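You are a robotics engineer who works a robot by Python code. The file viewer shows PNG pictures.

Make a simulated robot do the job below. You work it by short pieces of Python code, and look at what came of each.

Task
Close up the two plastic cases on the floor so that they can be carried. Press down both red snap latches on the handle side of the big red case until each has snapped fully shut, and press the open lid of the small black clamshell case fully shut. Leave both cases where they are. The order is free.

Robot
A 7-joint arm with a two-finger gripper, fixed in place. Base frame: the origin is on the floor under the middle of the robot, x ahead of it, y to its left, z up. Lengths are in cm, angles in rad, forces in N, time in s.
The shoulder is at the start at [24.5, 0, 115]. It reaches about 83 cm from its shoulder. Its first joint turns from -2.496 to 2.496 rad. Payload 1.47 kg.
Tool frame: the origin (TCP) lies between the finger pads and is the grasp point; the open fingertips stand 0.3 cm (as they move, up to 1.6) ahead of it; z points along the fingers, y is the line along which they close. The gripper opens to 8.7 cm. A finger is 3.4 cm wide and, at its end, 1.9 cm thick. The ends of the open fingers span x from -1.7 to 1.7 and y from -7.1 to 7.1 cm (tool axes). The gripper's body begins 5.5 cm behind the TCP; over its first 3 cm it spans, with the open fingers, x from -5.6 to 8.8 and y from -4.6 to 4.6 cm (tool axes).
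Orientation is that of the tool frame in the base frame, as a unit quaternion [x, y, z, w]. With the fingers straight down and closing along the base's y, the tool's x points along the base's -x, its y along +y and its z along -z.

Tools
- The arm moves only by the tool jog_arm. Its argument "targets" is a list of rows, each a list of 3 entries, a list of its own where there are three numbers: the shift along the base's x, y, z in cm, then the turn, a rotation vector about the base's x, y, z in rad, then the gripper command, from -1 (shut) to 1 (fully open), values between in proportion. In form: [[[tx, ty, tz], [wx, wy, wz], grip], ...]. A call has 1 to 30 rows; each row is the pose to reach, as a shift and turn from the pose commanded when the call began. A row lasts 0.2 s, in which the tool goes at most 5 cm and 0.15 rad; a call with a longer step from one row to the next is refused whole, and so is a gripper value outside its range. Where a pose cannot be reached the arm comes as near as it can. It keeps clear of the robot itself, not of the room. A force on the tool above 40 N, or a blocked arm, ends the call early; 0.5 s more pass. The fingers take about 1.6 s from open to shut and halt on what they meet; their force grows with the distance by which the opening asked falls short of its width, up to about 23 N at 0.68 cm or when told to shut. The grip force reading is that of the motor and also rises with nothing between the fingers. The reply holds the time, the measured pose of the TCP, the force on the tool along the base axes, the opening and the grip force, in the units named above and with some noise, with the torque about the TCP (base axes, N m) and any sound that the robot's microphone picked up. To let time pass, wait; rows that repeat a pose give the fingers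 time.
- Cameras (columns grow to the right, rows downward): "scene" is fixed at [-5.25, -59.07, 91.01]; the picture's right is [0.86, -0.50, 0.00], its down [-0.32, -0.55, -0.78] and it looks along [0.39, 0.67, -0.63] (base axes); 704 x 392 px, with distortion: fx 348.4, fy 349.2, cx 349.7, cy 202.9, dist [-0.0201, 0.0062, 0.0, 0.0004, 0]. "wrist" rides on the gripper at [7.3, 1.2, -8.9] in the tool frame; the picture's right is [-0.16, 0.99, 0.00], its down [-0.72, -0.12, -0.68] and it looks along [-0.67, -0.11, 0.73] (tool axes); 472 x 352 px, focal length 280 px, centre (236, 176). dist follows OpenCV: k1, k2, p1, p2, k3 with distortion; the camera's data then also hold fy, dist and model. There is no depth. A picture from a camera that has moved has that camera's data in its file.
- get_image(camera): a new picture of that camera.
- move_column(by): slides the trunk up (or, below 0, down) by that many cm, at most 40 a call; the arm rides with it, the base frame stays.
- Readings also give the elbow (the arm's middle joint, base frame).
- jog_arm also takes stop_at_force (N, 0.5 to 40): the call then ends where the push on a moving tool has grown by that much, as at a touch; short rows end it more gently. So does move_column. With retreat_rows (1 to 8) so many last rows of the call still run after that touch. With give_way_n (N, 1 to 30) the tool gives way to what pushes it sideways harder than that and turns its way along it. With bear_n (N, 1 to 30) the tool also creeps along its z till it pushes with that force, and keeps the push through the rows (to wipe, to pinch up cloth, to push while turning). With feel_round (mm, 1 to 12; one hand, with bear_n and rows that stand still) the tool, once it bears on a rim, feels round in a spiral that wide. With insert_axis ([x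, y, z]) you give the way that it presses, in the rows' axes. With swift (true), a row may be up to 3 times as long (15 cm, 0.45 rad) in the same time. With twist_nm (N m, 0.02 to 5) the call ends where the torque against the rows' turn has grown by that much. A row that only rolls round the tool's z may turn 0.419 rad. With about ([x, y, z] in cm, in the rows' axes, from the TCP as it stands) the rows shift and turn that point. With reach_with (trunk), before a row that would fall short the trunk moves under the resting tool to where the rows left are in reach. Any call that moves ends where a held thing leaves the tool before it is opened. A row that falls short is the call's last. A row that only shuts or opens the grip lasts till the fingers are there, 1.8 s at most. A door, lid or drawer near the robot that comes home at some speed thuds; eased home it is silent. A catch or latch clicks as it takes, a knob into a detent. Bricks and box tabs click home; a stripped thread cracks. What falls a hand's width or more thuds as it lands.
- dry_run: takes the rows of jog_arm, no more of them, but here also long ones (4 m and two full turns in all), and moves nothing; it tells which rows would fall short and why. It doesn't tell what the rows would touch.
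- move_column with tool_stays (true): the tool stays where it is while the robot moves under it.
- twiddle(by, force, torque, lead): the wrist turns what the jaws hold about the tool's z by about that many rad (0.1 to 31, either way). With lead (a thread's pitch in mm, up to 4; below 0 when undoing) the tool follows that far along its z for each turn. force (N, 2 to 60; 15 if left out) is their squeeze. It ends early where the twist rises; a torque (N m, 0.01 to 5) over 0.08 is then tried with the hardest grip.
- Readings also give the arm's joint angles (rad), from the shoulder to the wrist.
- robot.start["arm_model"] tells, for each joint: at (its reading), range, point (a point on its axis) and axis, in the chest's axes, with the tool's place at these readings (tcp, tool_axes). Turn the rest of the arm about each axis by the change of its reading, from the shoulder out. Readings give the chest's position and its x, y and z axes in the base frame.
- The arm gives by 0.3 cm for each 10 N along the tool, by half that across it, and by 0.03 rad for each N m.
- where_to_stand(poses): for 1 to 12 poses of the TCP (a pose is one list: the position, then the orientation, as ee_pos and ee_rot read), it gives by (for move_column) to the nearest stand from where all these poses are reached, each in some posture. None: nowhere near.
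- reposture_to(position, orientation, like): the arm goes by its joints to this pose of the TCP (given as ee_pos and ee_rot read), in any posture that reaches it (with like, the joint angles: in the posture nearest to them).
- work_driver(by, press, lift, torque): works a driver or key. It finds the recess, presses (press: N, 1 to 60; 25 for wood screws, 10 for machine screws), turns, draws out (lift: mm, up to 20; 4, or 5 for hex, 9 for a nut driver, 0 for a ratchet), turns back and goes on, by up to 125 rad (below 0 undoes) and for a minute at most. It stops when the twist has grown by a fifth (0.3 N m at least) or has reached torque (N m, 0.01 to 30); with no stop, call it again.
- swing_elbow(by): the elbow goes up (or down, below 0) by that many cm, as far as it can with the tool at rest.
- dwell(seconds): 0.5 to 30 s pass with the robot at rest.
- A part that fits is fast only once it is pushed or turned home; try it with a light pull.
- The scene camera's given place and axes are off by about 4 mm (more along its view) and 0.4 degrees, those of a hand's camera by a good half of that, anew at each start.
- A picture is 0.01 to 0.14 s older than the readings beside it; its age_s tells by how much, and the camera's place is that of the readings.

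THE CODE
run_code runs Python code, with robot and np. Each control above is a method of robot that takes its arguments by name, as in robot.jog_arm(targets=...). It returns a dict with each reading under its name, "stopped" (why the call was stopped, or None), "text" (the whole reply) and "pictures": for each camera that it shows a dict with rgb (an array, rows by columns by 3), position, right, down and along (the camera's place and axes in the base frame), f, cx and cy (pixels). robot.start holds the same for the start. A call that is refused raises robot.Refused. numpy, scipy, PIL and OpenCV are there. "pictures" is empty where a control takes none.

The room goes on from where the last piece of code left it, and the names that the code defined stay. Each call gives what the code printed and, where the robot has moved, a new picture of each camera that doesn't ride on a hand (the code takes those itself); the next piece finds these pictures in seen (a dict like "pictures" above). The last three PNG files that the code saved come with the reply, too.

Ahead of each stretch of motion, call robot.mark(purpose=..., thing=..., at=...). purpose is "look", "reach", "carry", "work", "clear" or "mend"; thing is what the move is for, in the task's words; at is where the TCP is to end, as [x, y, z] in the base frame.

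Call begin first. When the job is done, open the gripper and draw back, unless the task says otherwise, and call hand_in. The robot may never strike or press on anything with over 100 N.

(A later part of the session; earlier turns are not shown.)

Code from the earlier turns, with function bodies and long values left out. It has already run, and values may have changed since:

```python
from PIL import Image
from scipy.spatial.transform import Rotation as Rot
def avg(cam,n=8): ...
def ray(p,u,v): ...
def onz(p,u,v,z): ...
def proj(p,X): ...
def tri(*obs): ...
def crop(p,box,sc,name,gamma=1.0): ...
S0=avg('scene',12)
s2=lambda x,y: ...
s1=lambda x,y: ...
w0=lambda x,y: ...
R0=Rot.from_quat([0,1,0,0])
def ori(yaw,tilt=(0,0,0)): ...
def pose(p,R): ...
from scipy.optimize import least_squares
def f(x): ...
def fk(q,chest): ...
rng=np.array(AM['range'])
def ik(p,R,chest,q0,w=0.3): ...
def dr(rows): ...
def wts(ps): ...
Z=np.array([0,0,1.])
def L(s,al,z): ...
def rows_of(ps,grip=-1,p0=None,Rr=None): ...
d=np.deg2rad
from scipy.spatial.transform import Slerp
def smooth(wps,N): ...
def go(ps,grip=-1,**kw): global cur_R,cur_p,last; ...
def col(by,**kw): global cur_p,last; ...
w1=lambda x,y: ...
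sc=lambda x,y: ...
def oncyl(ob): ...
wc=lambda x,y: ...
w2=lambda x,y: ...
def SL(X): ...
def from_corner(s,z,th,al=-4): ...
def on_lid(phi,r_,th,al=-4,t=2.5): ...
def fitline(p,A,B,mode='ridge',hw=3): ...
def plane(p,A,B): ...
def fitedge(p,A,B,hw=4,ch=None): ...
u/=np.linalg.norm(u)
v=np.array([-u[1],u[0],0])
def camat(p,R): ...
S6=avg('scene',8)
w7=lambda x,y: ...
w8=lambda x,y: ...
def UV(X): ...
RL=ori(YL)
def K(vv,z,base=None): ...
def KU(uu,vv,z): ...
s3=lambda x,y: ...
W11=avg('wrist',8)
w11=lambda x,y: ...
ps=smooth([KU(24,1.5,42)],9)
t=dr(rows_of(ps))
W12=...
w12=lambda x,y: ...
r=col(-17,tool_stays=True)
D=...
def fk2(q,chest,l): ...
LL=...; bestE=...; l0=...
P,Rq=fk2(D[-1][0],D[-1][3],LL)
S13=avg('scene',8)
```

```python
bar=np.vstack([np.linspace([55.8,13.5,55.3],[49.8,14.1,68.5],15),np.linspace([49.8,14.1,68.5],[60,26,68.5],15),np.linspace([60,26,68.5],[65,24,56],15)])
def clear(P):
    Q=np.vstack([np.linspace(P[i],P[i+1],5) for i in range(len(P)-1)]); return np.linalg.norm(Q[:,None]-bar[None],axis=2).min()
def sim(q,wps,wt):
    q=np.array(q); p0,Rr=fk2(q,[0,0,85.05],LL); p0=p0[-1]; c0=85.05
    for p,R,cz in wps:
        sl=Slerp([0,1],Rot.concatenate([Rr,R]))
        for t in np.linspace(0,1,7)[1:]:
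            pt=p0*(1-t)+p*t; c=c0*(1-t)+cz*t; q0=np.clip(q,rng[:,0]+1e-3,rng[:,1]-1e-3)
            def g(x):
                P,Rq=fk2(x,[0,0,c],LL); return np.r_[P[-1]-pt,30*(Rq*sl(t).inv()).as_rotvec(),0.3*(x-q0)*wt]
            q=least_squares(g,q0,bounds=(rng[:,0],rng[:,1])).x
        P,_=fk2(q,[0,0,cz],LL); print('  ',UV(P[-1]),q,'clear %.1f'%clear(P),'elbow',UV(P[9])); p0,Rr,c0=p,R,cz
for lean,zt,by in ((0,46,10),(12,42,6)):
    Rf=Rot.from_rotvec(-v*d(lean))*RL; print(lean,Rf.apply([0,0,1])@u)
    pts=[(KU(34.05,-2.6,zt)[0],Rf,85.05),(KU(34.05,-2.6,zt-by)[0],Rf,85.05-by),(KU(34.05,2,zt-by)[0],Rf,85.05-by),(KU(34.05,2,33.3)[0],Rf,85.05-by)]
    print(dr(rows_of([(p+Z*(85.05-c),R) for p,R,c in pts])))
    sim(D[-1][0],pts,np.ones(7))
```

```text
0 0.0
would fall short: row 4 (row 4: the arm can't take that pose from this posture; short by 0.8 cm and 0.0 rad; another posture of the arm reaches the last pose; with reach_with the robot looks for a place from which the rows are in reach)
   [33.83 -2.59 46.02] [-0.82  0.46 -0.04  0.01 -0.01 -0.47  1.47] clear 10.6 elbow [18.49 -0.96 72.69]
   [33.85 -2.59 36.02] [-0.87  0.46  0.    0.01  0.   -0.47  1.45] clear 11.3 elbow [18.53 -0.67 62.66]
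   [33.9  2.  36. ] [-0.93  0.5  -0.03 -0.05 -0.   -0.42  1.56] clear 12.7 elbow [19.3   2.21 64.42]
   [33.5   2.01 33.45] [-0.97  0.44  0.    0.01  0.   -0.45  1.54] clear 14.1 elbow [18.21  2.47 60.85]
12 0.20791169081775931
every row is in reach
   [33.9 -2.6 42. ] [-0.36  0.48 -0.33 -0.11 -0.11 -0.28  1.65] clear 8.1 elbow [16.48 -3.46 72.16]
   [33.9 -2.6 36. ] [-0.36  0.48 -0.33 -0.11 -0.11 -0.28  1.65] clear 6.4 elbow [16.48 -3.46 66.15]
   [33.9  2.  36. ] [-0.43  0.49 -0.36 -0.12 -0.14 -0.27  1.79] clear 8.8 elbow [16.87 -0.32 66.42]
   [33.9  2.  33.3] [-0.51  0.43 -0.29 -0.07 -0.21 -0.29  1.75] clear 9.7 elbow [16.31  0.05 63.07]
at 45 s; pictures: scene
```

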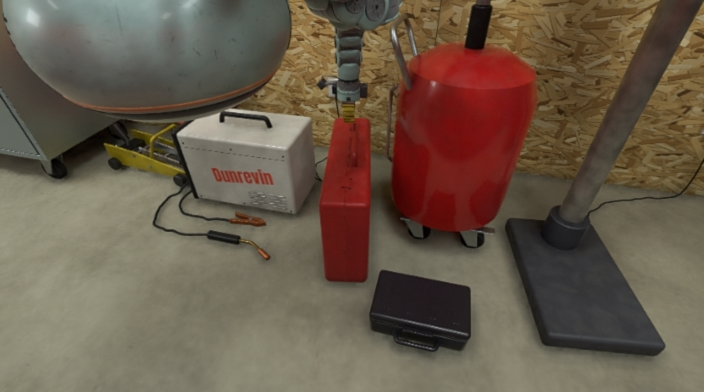

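```python
for lean,zt,by in ((3,46,10),(4,45,9),(5,44,8),(6,44,8),(7,43,7),(9,42,6)):
    Rf=Rot.from_rotvec(-v*d(lean))*RL; print(lean,by)
    pts=[(KU(34.1,-2.6,zt)[0],Rf,85.05),(KU(34.1,-2.6,zt-by)[0],Rf,85.05-by),(KU(34.1,2,zt-by)[0],Rf,85.05-by),(KU(34.1,2,33.3)[0],Rf,85.05-by)]
    print(dr(rows_of([(p+Z*(85.05-c),R) for p,R,c in pts])))
    sim(D[-1][0],pts,np.ones(7))
```

```text
3 10
every row is in reach
   [33.95 -2.6  46.  ] [-0.51  0.47 -0.24 -0.02 -0.08 -0.43  1.57] clear 9.6 elbow [17.72 -2.59 73.26]
   [33.95 -2.6  36.  ] [-0.52  0.47 -0.23 -0.02 -0.08 -0.43  1.57] clear 8.5 elbow [17.72 -2.58 63.25]
   [33.95  2.   36.  ] [-0.55  0.47 -0.28 -0.02 -0.09 -0.43  1.69] clear 10.2 elbow [17.9   0.23 63.43]
   [33.95  2.   33.3 ] [-0.73  0.43 -0.15  0.01 -0.08 -0.43  1.62] clear 12.6 elbow [17.77  1.28 60.64]
4 9
every row is in reach
   [33.95 -2.6  45.  ] [-0.51  0.46 -0.24 -0.02 -0.09 -0.42  1.57] clear 9.2 elbow [17.5  -2.61 72.55]
   [33.95 -2.6  36.  ] [-0.51  0.46 -0.24 -0.02 -0.09 -0.42  1.57] clear 8.3 elbow [17.5  -2.6  63.54]
   [33.95  2.   36.  ] [-0.54  0.46 -0.28 -0.03 -0.1  -0.41  1.69] clear 10.0 elbow [17.7   0.22 63.73]
   [33.95  2.   33.3 ] [-0.74  0.43 -0.14  0.01 -0.09 -0.42  1.62] clear 12.5 elbow [17.53  1.35 60.89]
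5 8
every row is in reach
   [33.95 -2.6  44.  ] [-0.51  0.45 -0.24 -0.02 -0.1  -0.4   1.57] clear 8.9 elbow [17.28 -2.6  71.82]
   [33.95 -2.6  36.  ] [-0.51  0.45 -0.24 -0.02 -0.1  -0.4   1.57] clear 8.2 elbow [17.28 -2.6  63.8 ]
   [33.95  2.   36.  ] [-0.54  0.46 -0.28 -0.03 -0.12 -0.4   1.7 ] clear 9.9 elbow [17.49  0.23 64.02]
   [33.95  2.   33.3 ] [-0.76  0.42 -0.13  0.01 -0.09 -0.4   1.61] clear 12.5 elbow [17.31  1.47 61.15]
6 8
every row is in reach
   [33.95 -2.6  44.  ] [-0.46  0.46 -0.27 -0.04 -0.1  -0.38  1.59] clear 8.8 elbow [17.15 -2.9  72.21]
   [33.95 -2.6  36.  ] [-0.46  0.46 -0.27 -0.04 -0.1  -0.38  1.59] clear 7.6 elbow [17.15 -2.89 64.2 ]
   [33.95  2.   36.  ] [-0.5   0.47 -0.3  -0.05 -0.12 -0.38  1.72] clear 9.4 elbow [17.38 -0.   64.39]
   [33.95  2.   33.3 ] [-0.66  0.42 -0.19  0.   -0.13 -0.39  1.64] clear 11.9 elbow [17.02  0.98 61.2 ]
7 7
every row is in reach
   [33.95 -2.6  43.  ] [-0.46  0.45 -0.26 -0.04 -0.12 -0.37  1.59] clear 8.5 elbow [16.93 -2.87 71.43]
   [33.95 -2.6  36.  ] [-0.46  0.45 -0.26 -0.04 -0.12 -0.37  1.59] clear 7.6 elbow [16.93 -2.87 64.42]
   [33.95  2.   36.  ] [-0.5   0.46 -0.3  -0.05 -0.14 -0.37  1.72] clear 9.4 elbow [17.18  0.03 64.63]
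   [33.95  2.   33.3 ] [-0.69  0.41 -0.18  0.   -0.13 -0.38  1.64] clear 11.9 elbow [16.77  1.12 61.39]
9 6
every row is in reach
   [33.95 -2.6  42.  ] [-0.43  0.45 -0.28 -0.06 -0.13 -0.34  1.61] clear 8.1 elbow [16.63 -3.05 71.01]
   [33.95 -2.6  36.  ] [-0.43  0.45 -0.28 -0.06 -0.13 -0.34  1.61] clear 7.1 elbow [16.63 -3.05 65.  ]
   [33.95  2.   36.  ] [-0.48  0.46 -0.31 -0.07 -0.16 -0.33  1.74] clear 9.2 elbow [16.93 -0.1  65.23]
   [33.95  2.   33.3 ] [-0.64  0.4  -0.2  -0.   -0.17 -0.35  1.66] clear 11.5 elbow [16.3  0.9 61.7]
at 45 s; pictures: scene
```

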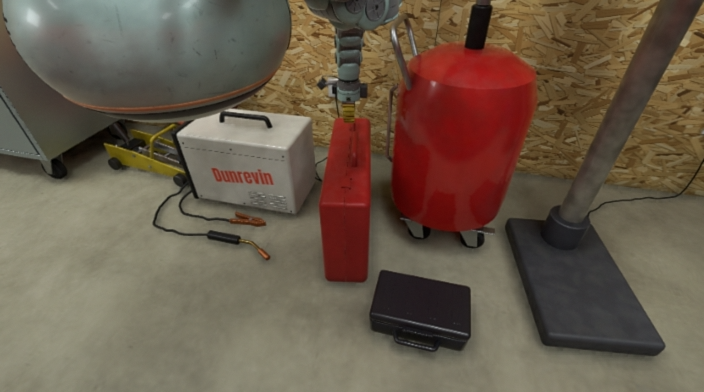

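```python
def RF(side,lean=4): return Rot.from_rotvec(-u*d(side))*Rot.from_rotvec(-v*d(lean))*RL
print(RF(15).apply([0,0,1])@v)
for lean,zt,by in ((4,45,9),(5,44,8)):
    pts=[(KU(34.05,-2.8,zt)[0],RF(15,lean),85.05),(KU(34.05,-2.8,zt-by)[0],RF(15,lean),85.05-by),(KU(34.05,1.6,zt-by)[0],RF(0,lean),85.05-by),(KU(34.05,2.1,33.3)[0],RF(0,lean),85.05-by)]
    print(dr(rows_of([(p+Z*(85.05-c),R) for p,R,c in pts])))
    sim(D[-1][0],pts,np.ones(7))
# arm half width from the scene picture
for X,wpx in ((P[9],200/7),(P[11],150/7)): print(((X-S13['position'])@S13['along'])*wpx/348/2)
```

```text
-0.25818857491685065
every row is in reach
   [33.9 -2.8 45. ] [-0.6   0.47 -0.26 -0.04 -0.37 -0.41  1.8 ] clear 12.1 elbow [17.94  1.29 72.72]
   [33.9 -2.8 36. ] [-0.6   0.47 -0.26 -0.04 -0.37 -0.41  1.8 ] clear 10.7 elbow [17.94  1.29 63.71]
   [33.9  1.6 36. ] [-0.51  0.44 -0.29  0.01 -0.15 -0.44  1.68] clear 10.4 elbow [17.15 -0.02 62.64]
   [33.9  2.1 33.3] [-0.73  0.42 -0.15  0.01 -0.1  -0.42  1.62] clear 12.5 elbow [17.45  1.35 60.81]
every row is in reach
   [33.9 -2.8 44. ] [-0.6   0.46 -0.26 -0.05 -0.39 -0.4   1.81] clear 11.8 elbow [17.74  1.29 71.97]
   [33.9 -2.8 36. ] [-0.61  0.46 -0.26 -0.05 -0.39 -0.4   1.81] clear 10.7 elbow [17.74  1.29 63.96]
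   [33.9  1.6 36. ] [-0.51  0.43 -0.29  0.01 -0.16 -0.43  1.68] clear 10.2 elbow [16.95 -0.02 63.  ]
   [33.9  2.1 33.3] [-0.75  0.42 -0.14  0.01 -0.1  -0.4   1.62] clear 12.5 elbow [17.24  1.46 61.09]
3.3937169071066693
2.824703295115901
at 45 s; pictures: scene
```

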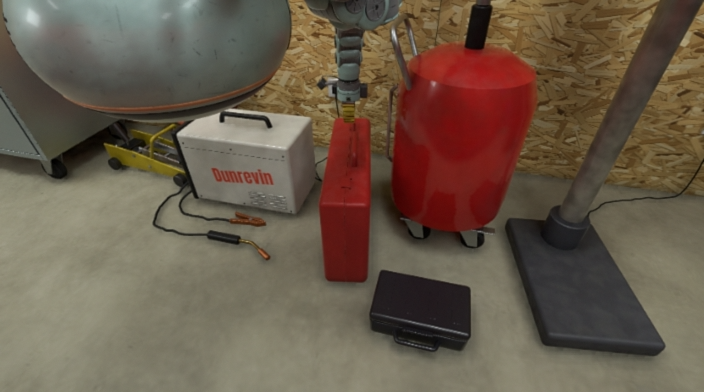

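```python
cur_p=KU(24,1.5,42)[0]
robot.mark(purpose="reach",thing="far red snap latch of the big red case",at=list(map(float,KU(34,-2.8,36.2)[0])))
ps=smooth([(KU(34,-2.8,44.2)[0],RF(15,5))],8); t=dr(rows_of(ps)); print(t)
if t.startswith('every'):
    r=go(ps)
    P,_=fk2(r['joint angles'],r['chest position'],LL); cl=[round(clear(P-Z*k),1) for k in (0,2,4,6,8)]; print(UV(r['ee_pos']),cl)
    if min(cl)>9.5 and np.linalg.norm(np.array(r['ee_pos'])-ps[-1][0])<0.5:
        r=col(-8,stop_at_force=6); print(UV(r['ee_pos']))
W13=avg('wrist',8); crop(W13,(0,0,472,352),2,'w.png',0.9);crop(W13,(150,20,320,160),6,'w1.png',0.9)
```

```text
every row is in reach
t: 47.3
ee_pos: [55.97, 37.15, 44.27]
ee_rot: [0.273, 0.952, 0.004, 0.138]
wrist_force: [0.2, 0.0, 0.3]
ft_torque: [-0.01, -0.01, 0.02]
finger_gap: 0.0
grip_force: 16.9
joint angles: [-0.583, 0.478, -0.274, -0.068, -0.377, -0.384, 1.833]
elbow: [43.97, 25.95, 73.0]
joints allow a turn about the tool's z of: [1.396, -4.712]
trunk travel left (down, up): [-22.3, 101.7]
chest position: [-0.06, -0.0, 85.01]
chest axes: [[1.0, 0.0, -0.0001], [0.0, 1.0, -0.0001], [0.0001, 0.0001, 1.0]]
[33.91 -2.81 44.27] [np.float64(12.1), np.float64(11.2), np.float64(10.6), np.float64(10.3), np.float64(10.4)]
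t: 52.9
ee_pos: [55.91, 37.17, 36.29]
ee_rot: [0.274, 0.952, 0.005, 0.138]
wrist_force: [-0.8, -0.2, 0.1]
ft_torque: [-0.01, -0.01, -0.02]
finger_gap: 0.0
grip_force: 16.9
joint angles: [-0.572, 0.483, -0.281, -0.073, -0.374, -0.382, 1.841]
elbow: [44.04, 25.73, 64.82]
trunk travel left (down, up): [-14.3, 109.7]
chest position: [0.0, 0.03, 76.86]
chest axes: [[1.0, 0.0, -0.0001], [0.0, 1.0, 0.0], [0.0001, 0.0, 1.0]]
[33.89 -2.75 36.29]
at 53 s; pictures: scene, w.png, w1.png
```

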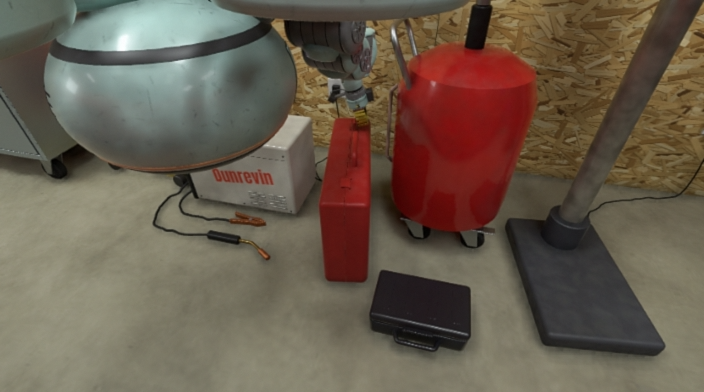

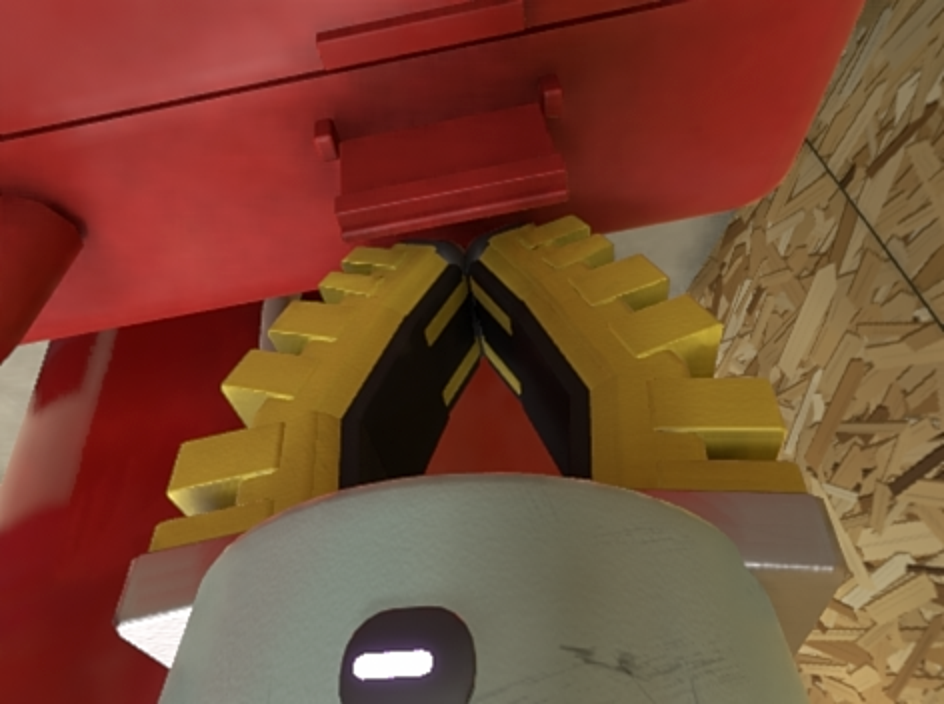

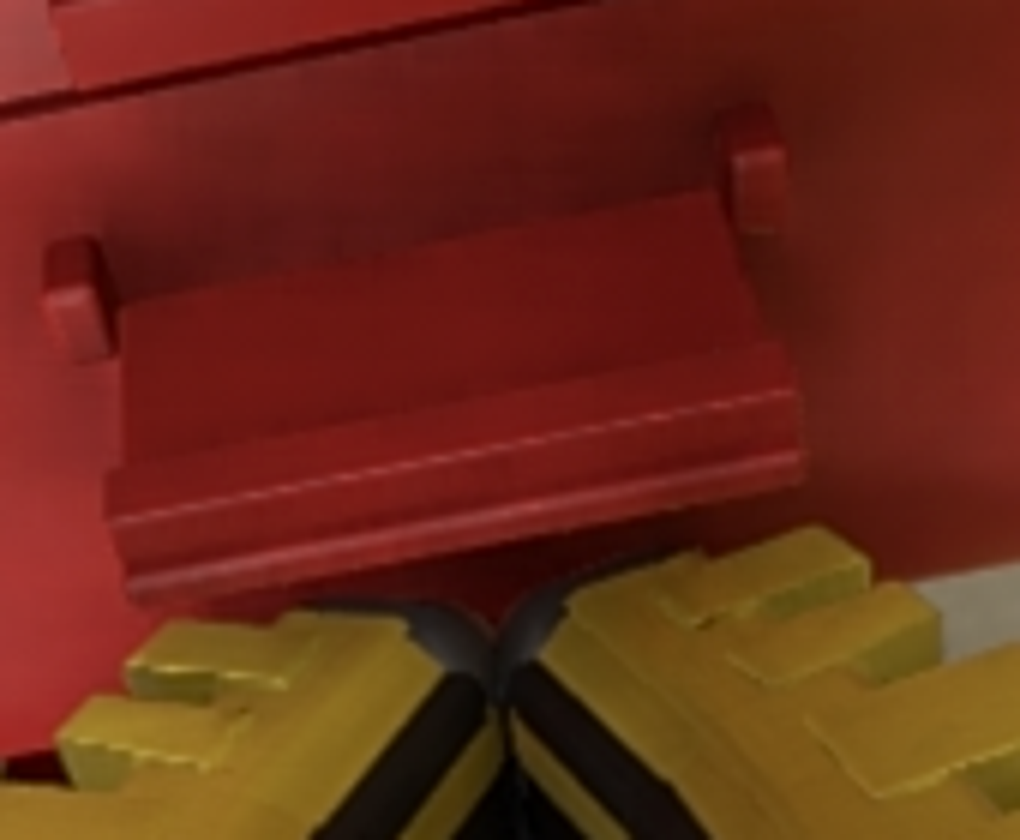

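```python
w13=lambda x,y:(W13,150+x/6,20+y/6)
for ob in [(w12(293,698),w13(132,610)),(w12(860,612),w13(800,482)),(w12(148,537),w13(77,325)),(w12(737,443),w13(760,190))]:
    X,e=tri(*ob);print(UV(X),e)
robot.mark(purpose="work",thing="far red snap latch of the big red case",at=list(map(float,KU(34,2.1,34.9)[0])))
vs=np.linspace(-2.8,1.6,12)[1:]
push=[(KU(34,x,36.2-0.2*(x+2.8)/4.4)[0],RF(15*(1.6-x)/4.4,5)) for x in vs]
press=[(KU(34,min(2.1,1.6+0.1*(i+1)),z)[0],RF(0,5)) for i,z in enumerate(np.arange(35.8,33.3,-0.2))]
t=dr(rows_of(push+press)); print(t)
if t.startswith('every'):
    r=go(push,stop_at_force=4.5); print(UV(r['ee_pos']))
    if r['stopped'] is None:
        r=go(press,stop_at_force=25); print(UV(r['ee_pos']))
W14=avg('wrist',6); crop(W14,(0,0,472,352),2,'w.png',0.9)
```

```text
[31.93 -0.12 36.04] [0.08, 0.08]
[35.77 -0.05 36.09] [0.09, 0.09]
[31.65  0.06 33.62] [0.09, 0.09]
[36.04  0.14 33.69] [0.1, 0.1]
every row is in reach
t: 55.6
ee_pos: [52.26, 39.46, 36.01]
ee_rot: [0.282, 0.959, 0.04, 0.012]
wrist_force: [-0.1, 0.2, -0.5]
ft_torque: [0.0, 0.03, 0.02]
finger_gap: 0.0
grip_force: 16.2
joint angles: [-0.476, 0.45, -0.316, -0.021, -0.148, -0.41, 1.707]
elbow: [45.09, 24.62, 63.59]
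joints allow a turn about the tool's z of: [1.396, -4.712]
trunk travel left (down, up): [-14.3, 109.7]
chest position: [0.03, 0.02, 76.88]
chest axes: [[1.0, 0.0, 0.0002], [0.0, 1.0, -0.0001], [-0.0002, 0.0001, 1.0]]
[33.83  1.56 36.01]
t: 58.4
ee_pos: [51.82, 39.95, 34.93]
ee_rot: [0.281, 0.959, 0.039, 0.013]
wrist_force: [-0.6, 0.2, 4.4]
ft_torque: [-0.06, 0.08, 0.01]
finger_gap: 0.0
grip_force: 16.0
joint angles: [-0.548, 0.428, -0.274, 0.002, -0.164, -0.419, 1.688]
elbow: [44.14, 25.25, 62.49]
joints allow a turn about the tool's z of: [1.396, -4.712]
trunk travel left (down, up): [-14.4, 109.6]
chest position: [0.11, 0.05, 76.82]
chest axes: [[1.0, 0.0, 0.0007], [0.0, 1.0, 0.0003], [-0.0007, -0.0003, 1.0]]
heard: click
stopped in row 12: the force on the tool changed by as much as was asked; the commanded pose now lies on the row's line, as far along as the tool got
[34.01  2.19 34.93]
at 58 s; pictures: scene, w.png
```

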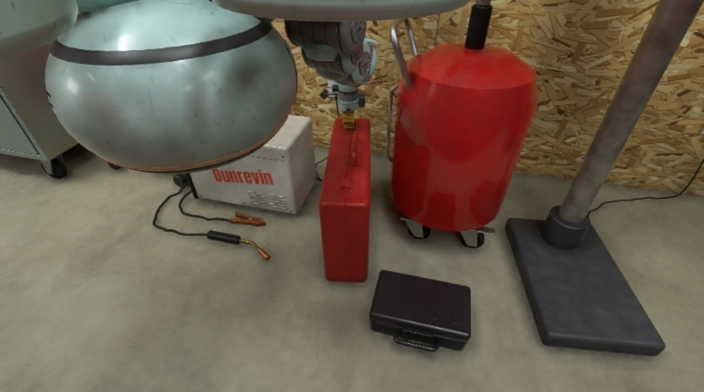

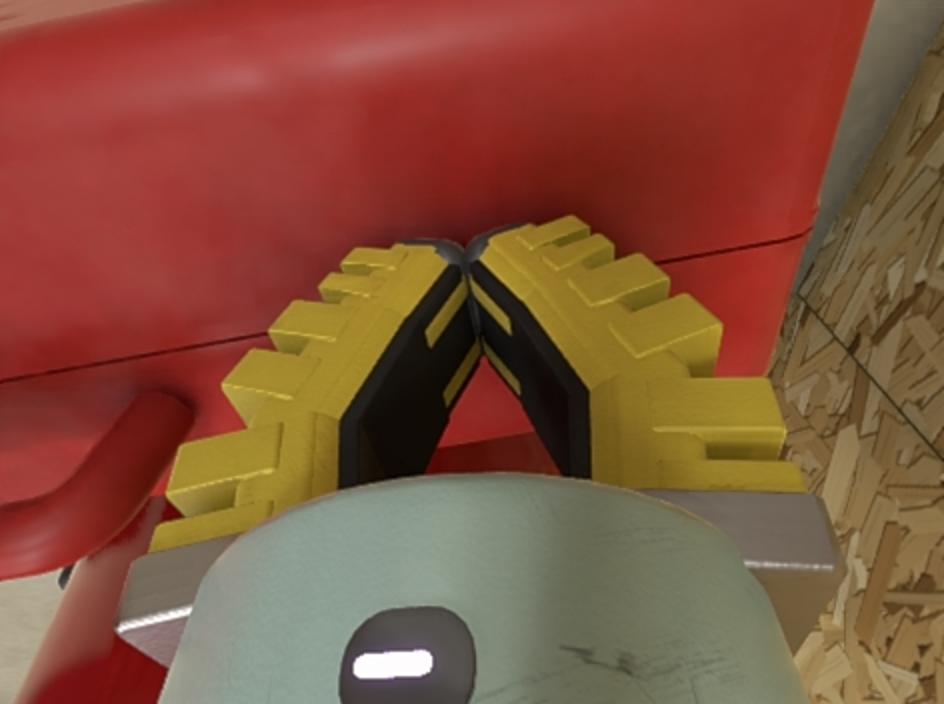

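```python
P,_=fk2(r['joint angles'],r['chest position'],LL); cl=[round(clear(P+Z*k),1) for k in range(0,16,2)]; print(cl)
robot.mark(purpose="clear",thing="far red snap latch of the big red case",at=list(map(float,KU(32,3.5,52)[0])))
if min(cl)>9.5:
    r=col(14)
    W15=avg('wrist',10); crop(W15,(170,20,310,130),7,'w1.png',0.9)
    ps=smooth([(KU(32,3.5,52)[0],RF(0,5))],8); t=dr(rows_of(ps,1)); print(t)
    if t.startswith('every'): r=go(ps,grip=1)
W16=avg('wrist',10); crop(W16,(0,0,472,352),2,'w.png',0.9)
S16=avg('scene',10)
Image.fromarray(np.hstack([np.array(Image.fromarray((255*(p['rgb']/255.)**0.8).astype(np.uint8)).crop((300,100,500,360)).resize((700,910),Image.BICUBIC)) for p in (S0,S16)])).save('cmp.png')
```

```text
[np.float64(10.8), np.float64(10.2), np.float64(9.9), np.float64(10.0), np.float64(10.4), np.float64(11.2), np.float64(12.3), np.float64(13.5)]
t: 60.9
ee_pos: [51.65, 39.71, 48.81]
ee_rot: [0.281, 0.959, 0.04, 0.012]
wrist_force: [0.4, -0.2, -0.7]
ft_torque: [0.0, -0.01, -0.02]
finger_gap: 0.0
grip_force: 16.8
joint angles: [-0.553, 0.429, -0.271, -0.003, -0.161, -0.412, 1.689]
elbow: [44.19, 25.11, 76.44]
trunk travel left (down, up): [-28.4, 95.6]
chest position: [-0.08, -0.02, 90.82]
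chest axes: [[1.0, 0.0, -0.0002], [0.0, 1.0, -0.0001], [0.0002, 0.0001, 1.0]]
every row is in reach
t: 62.7
ee_pos: [49.52, 38.71, 51.88]
ee_rot: [0.285, 0.957, 0.045, 0.012]
wrist_force: [0.8, -0.3, 0.3]
ft_torque: [0.0, 0.02, -0.01]
finger_gap: 8.72
grip_force: 0.1
joint angles: [-0.248, 0.501, -0.499, -0.079, -0.087, -0.375, 1.855]
elbow: [44.23, 23.12, 80.64]
joints allow a turn about the tool's z of: [1.396, -4.712]
trunk travel left (down, up): [-28.4, 95.6]
chest position: [-0.06, -0.01, 90.82]
chest axes: [[1.0, 0.0, 0.0], [0.0, 1.0, 0.0], [0.0, 0.0, 1.0]]
at 63 s; pictures: scene, w1.png, w.png, cmp.png
```

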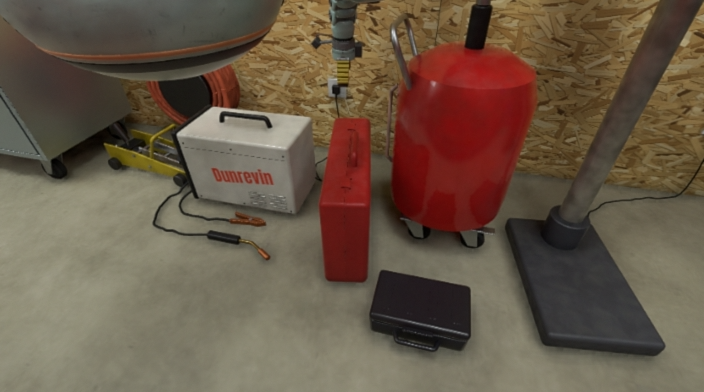

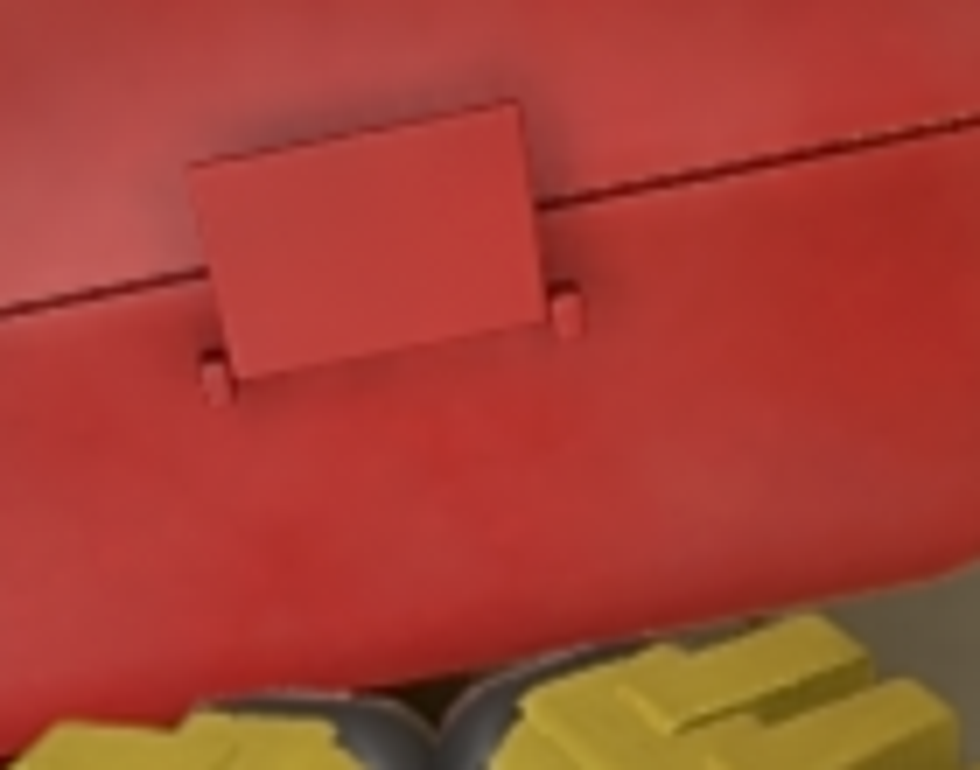

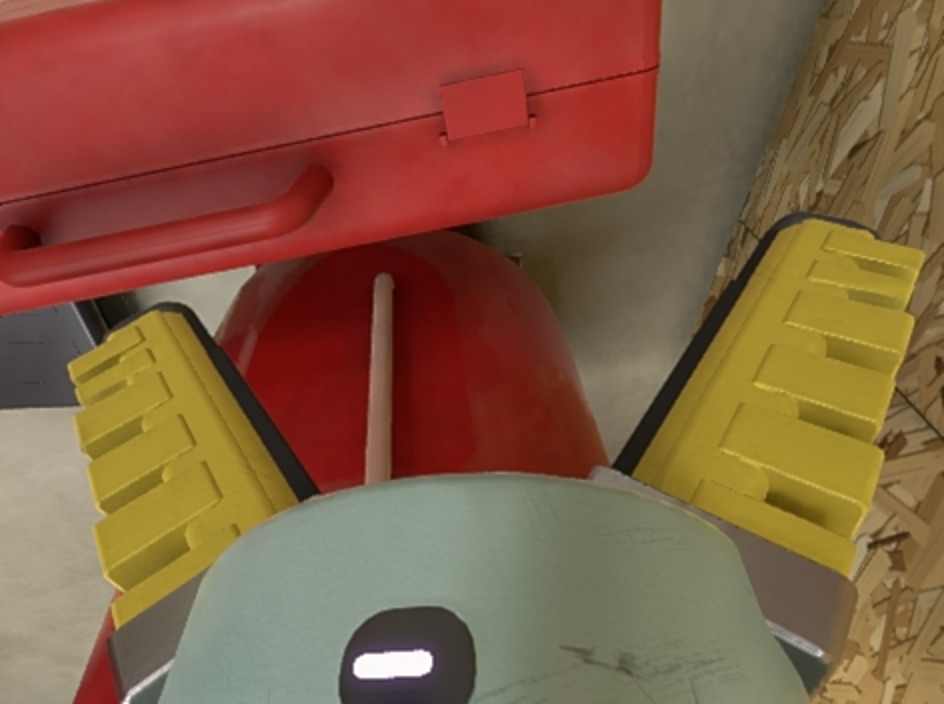

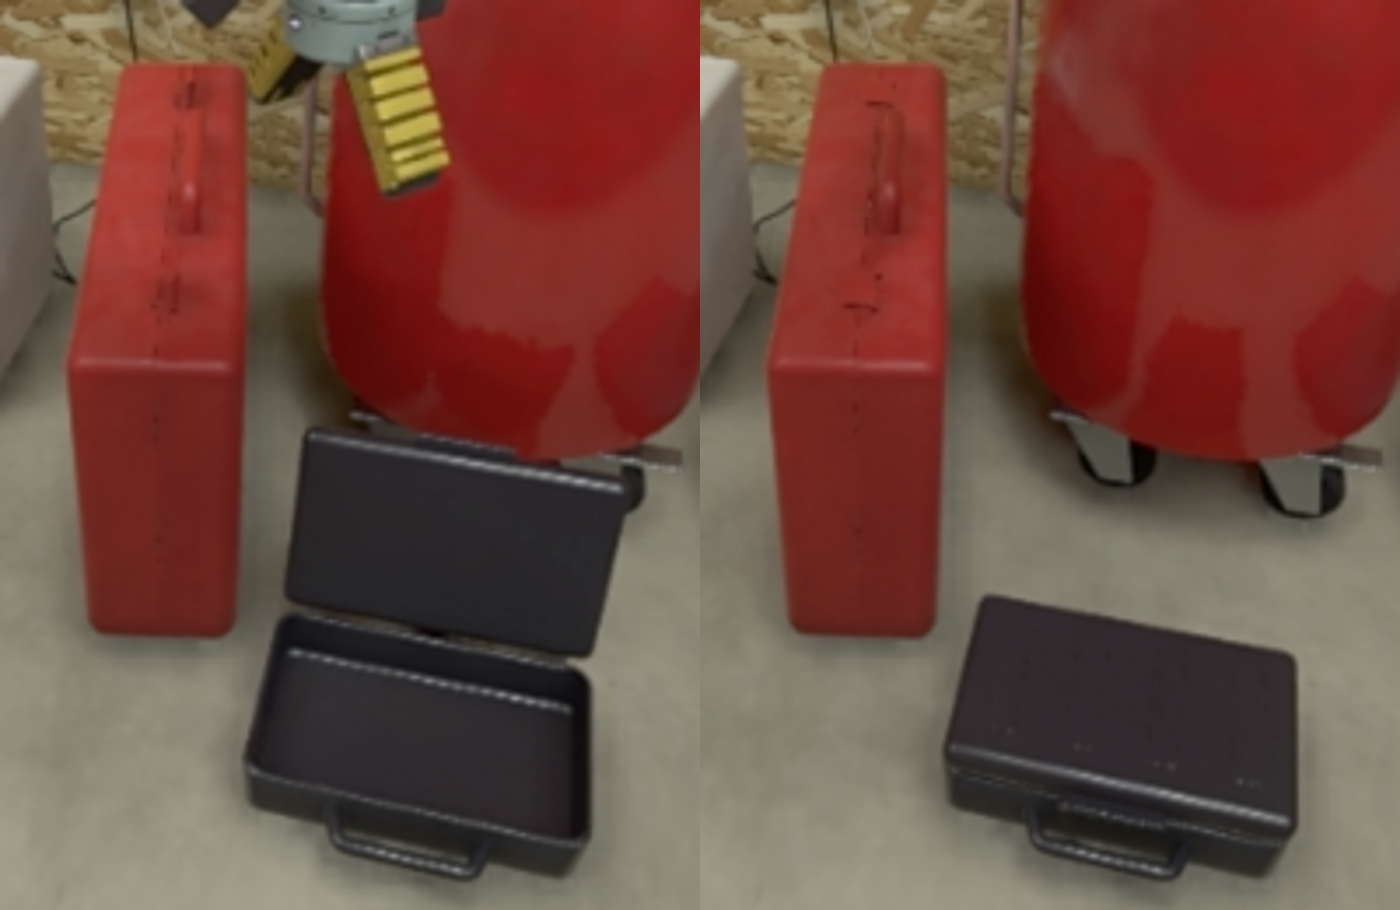

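Request:
hand_in()

```text
Handed in.
```

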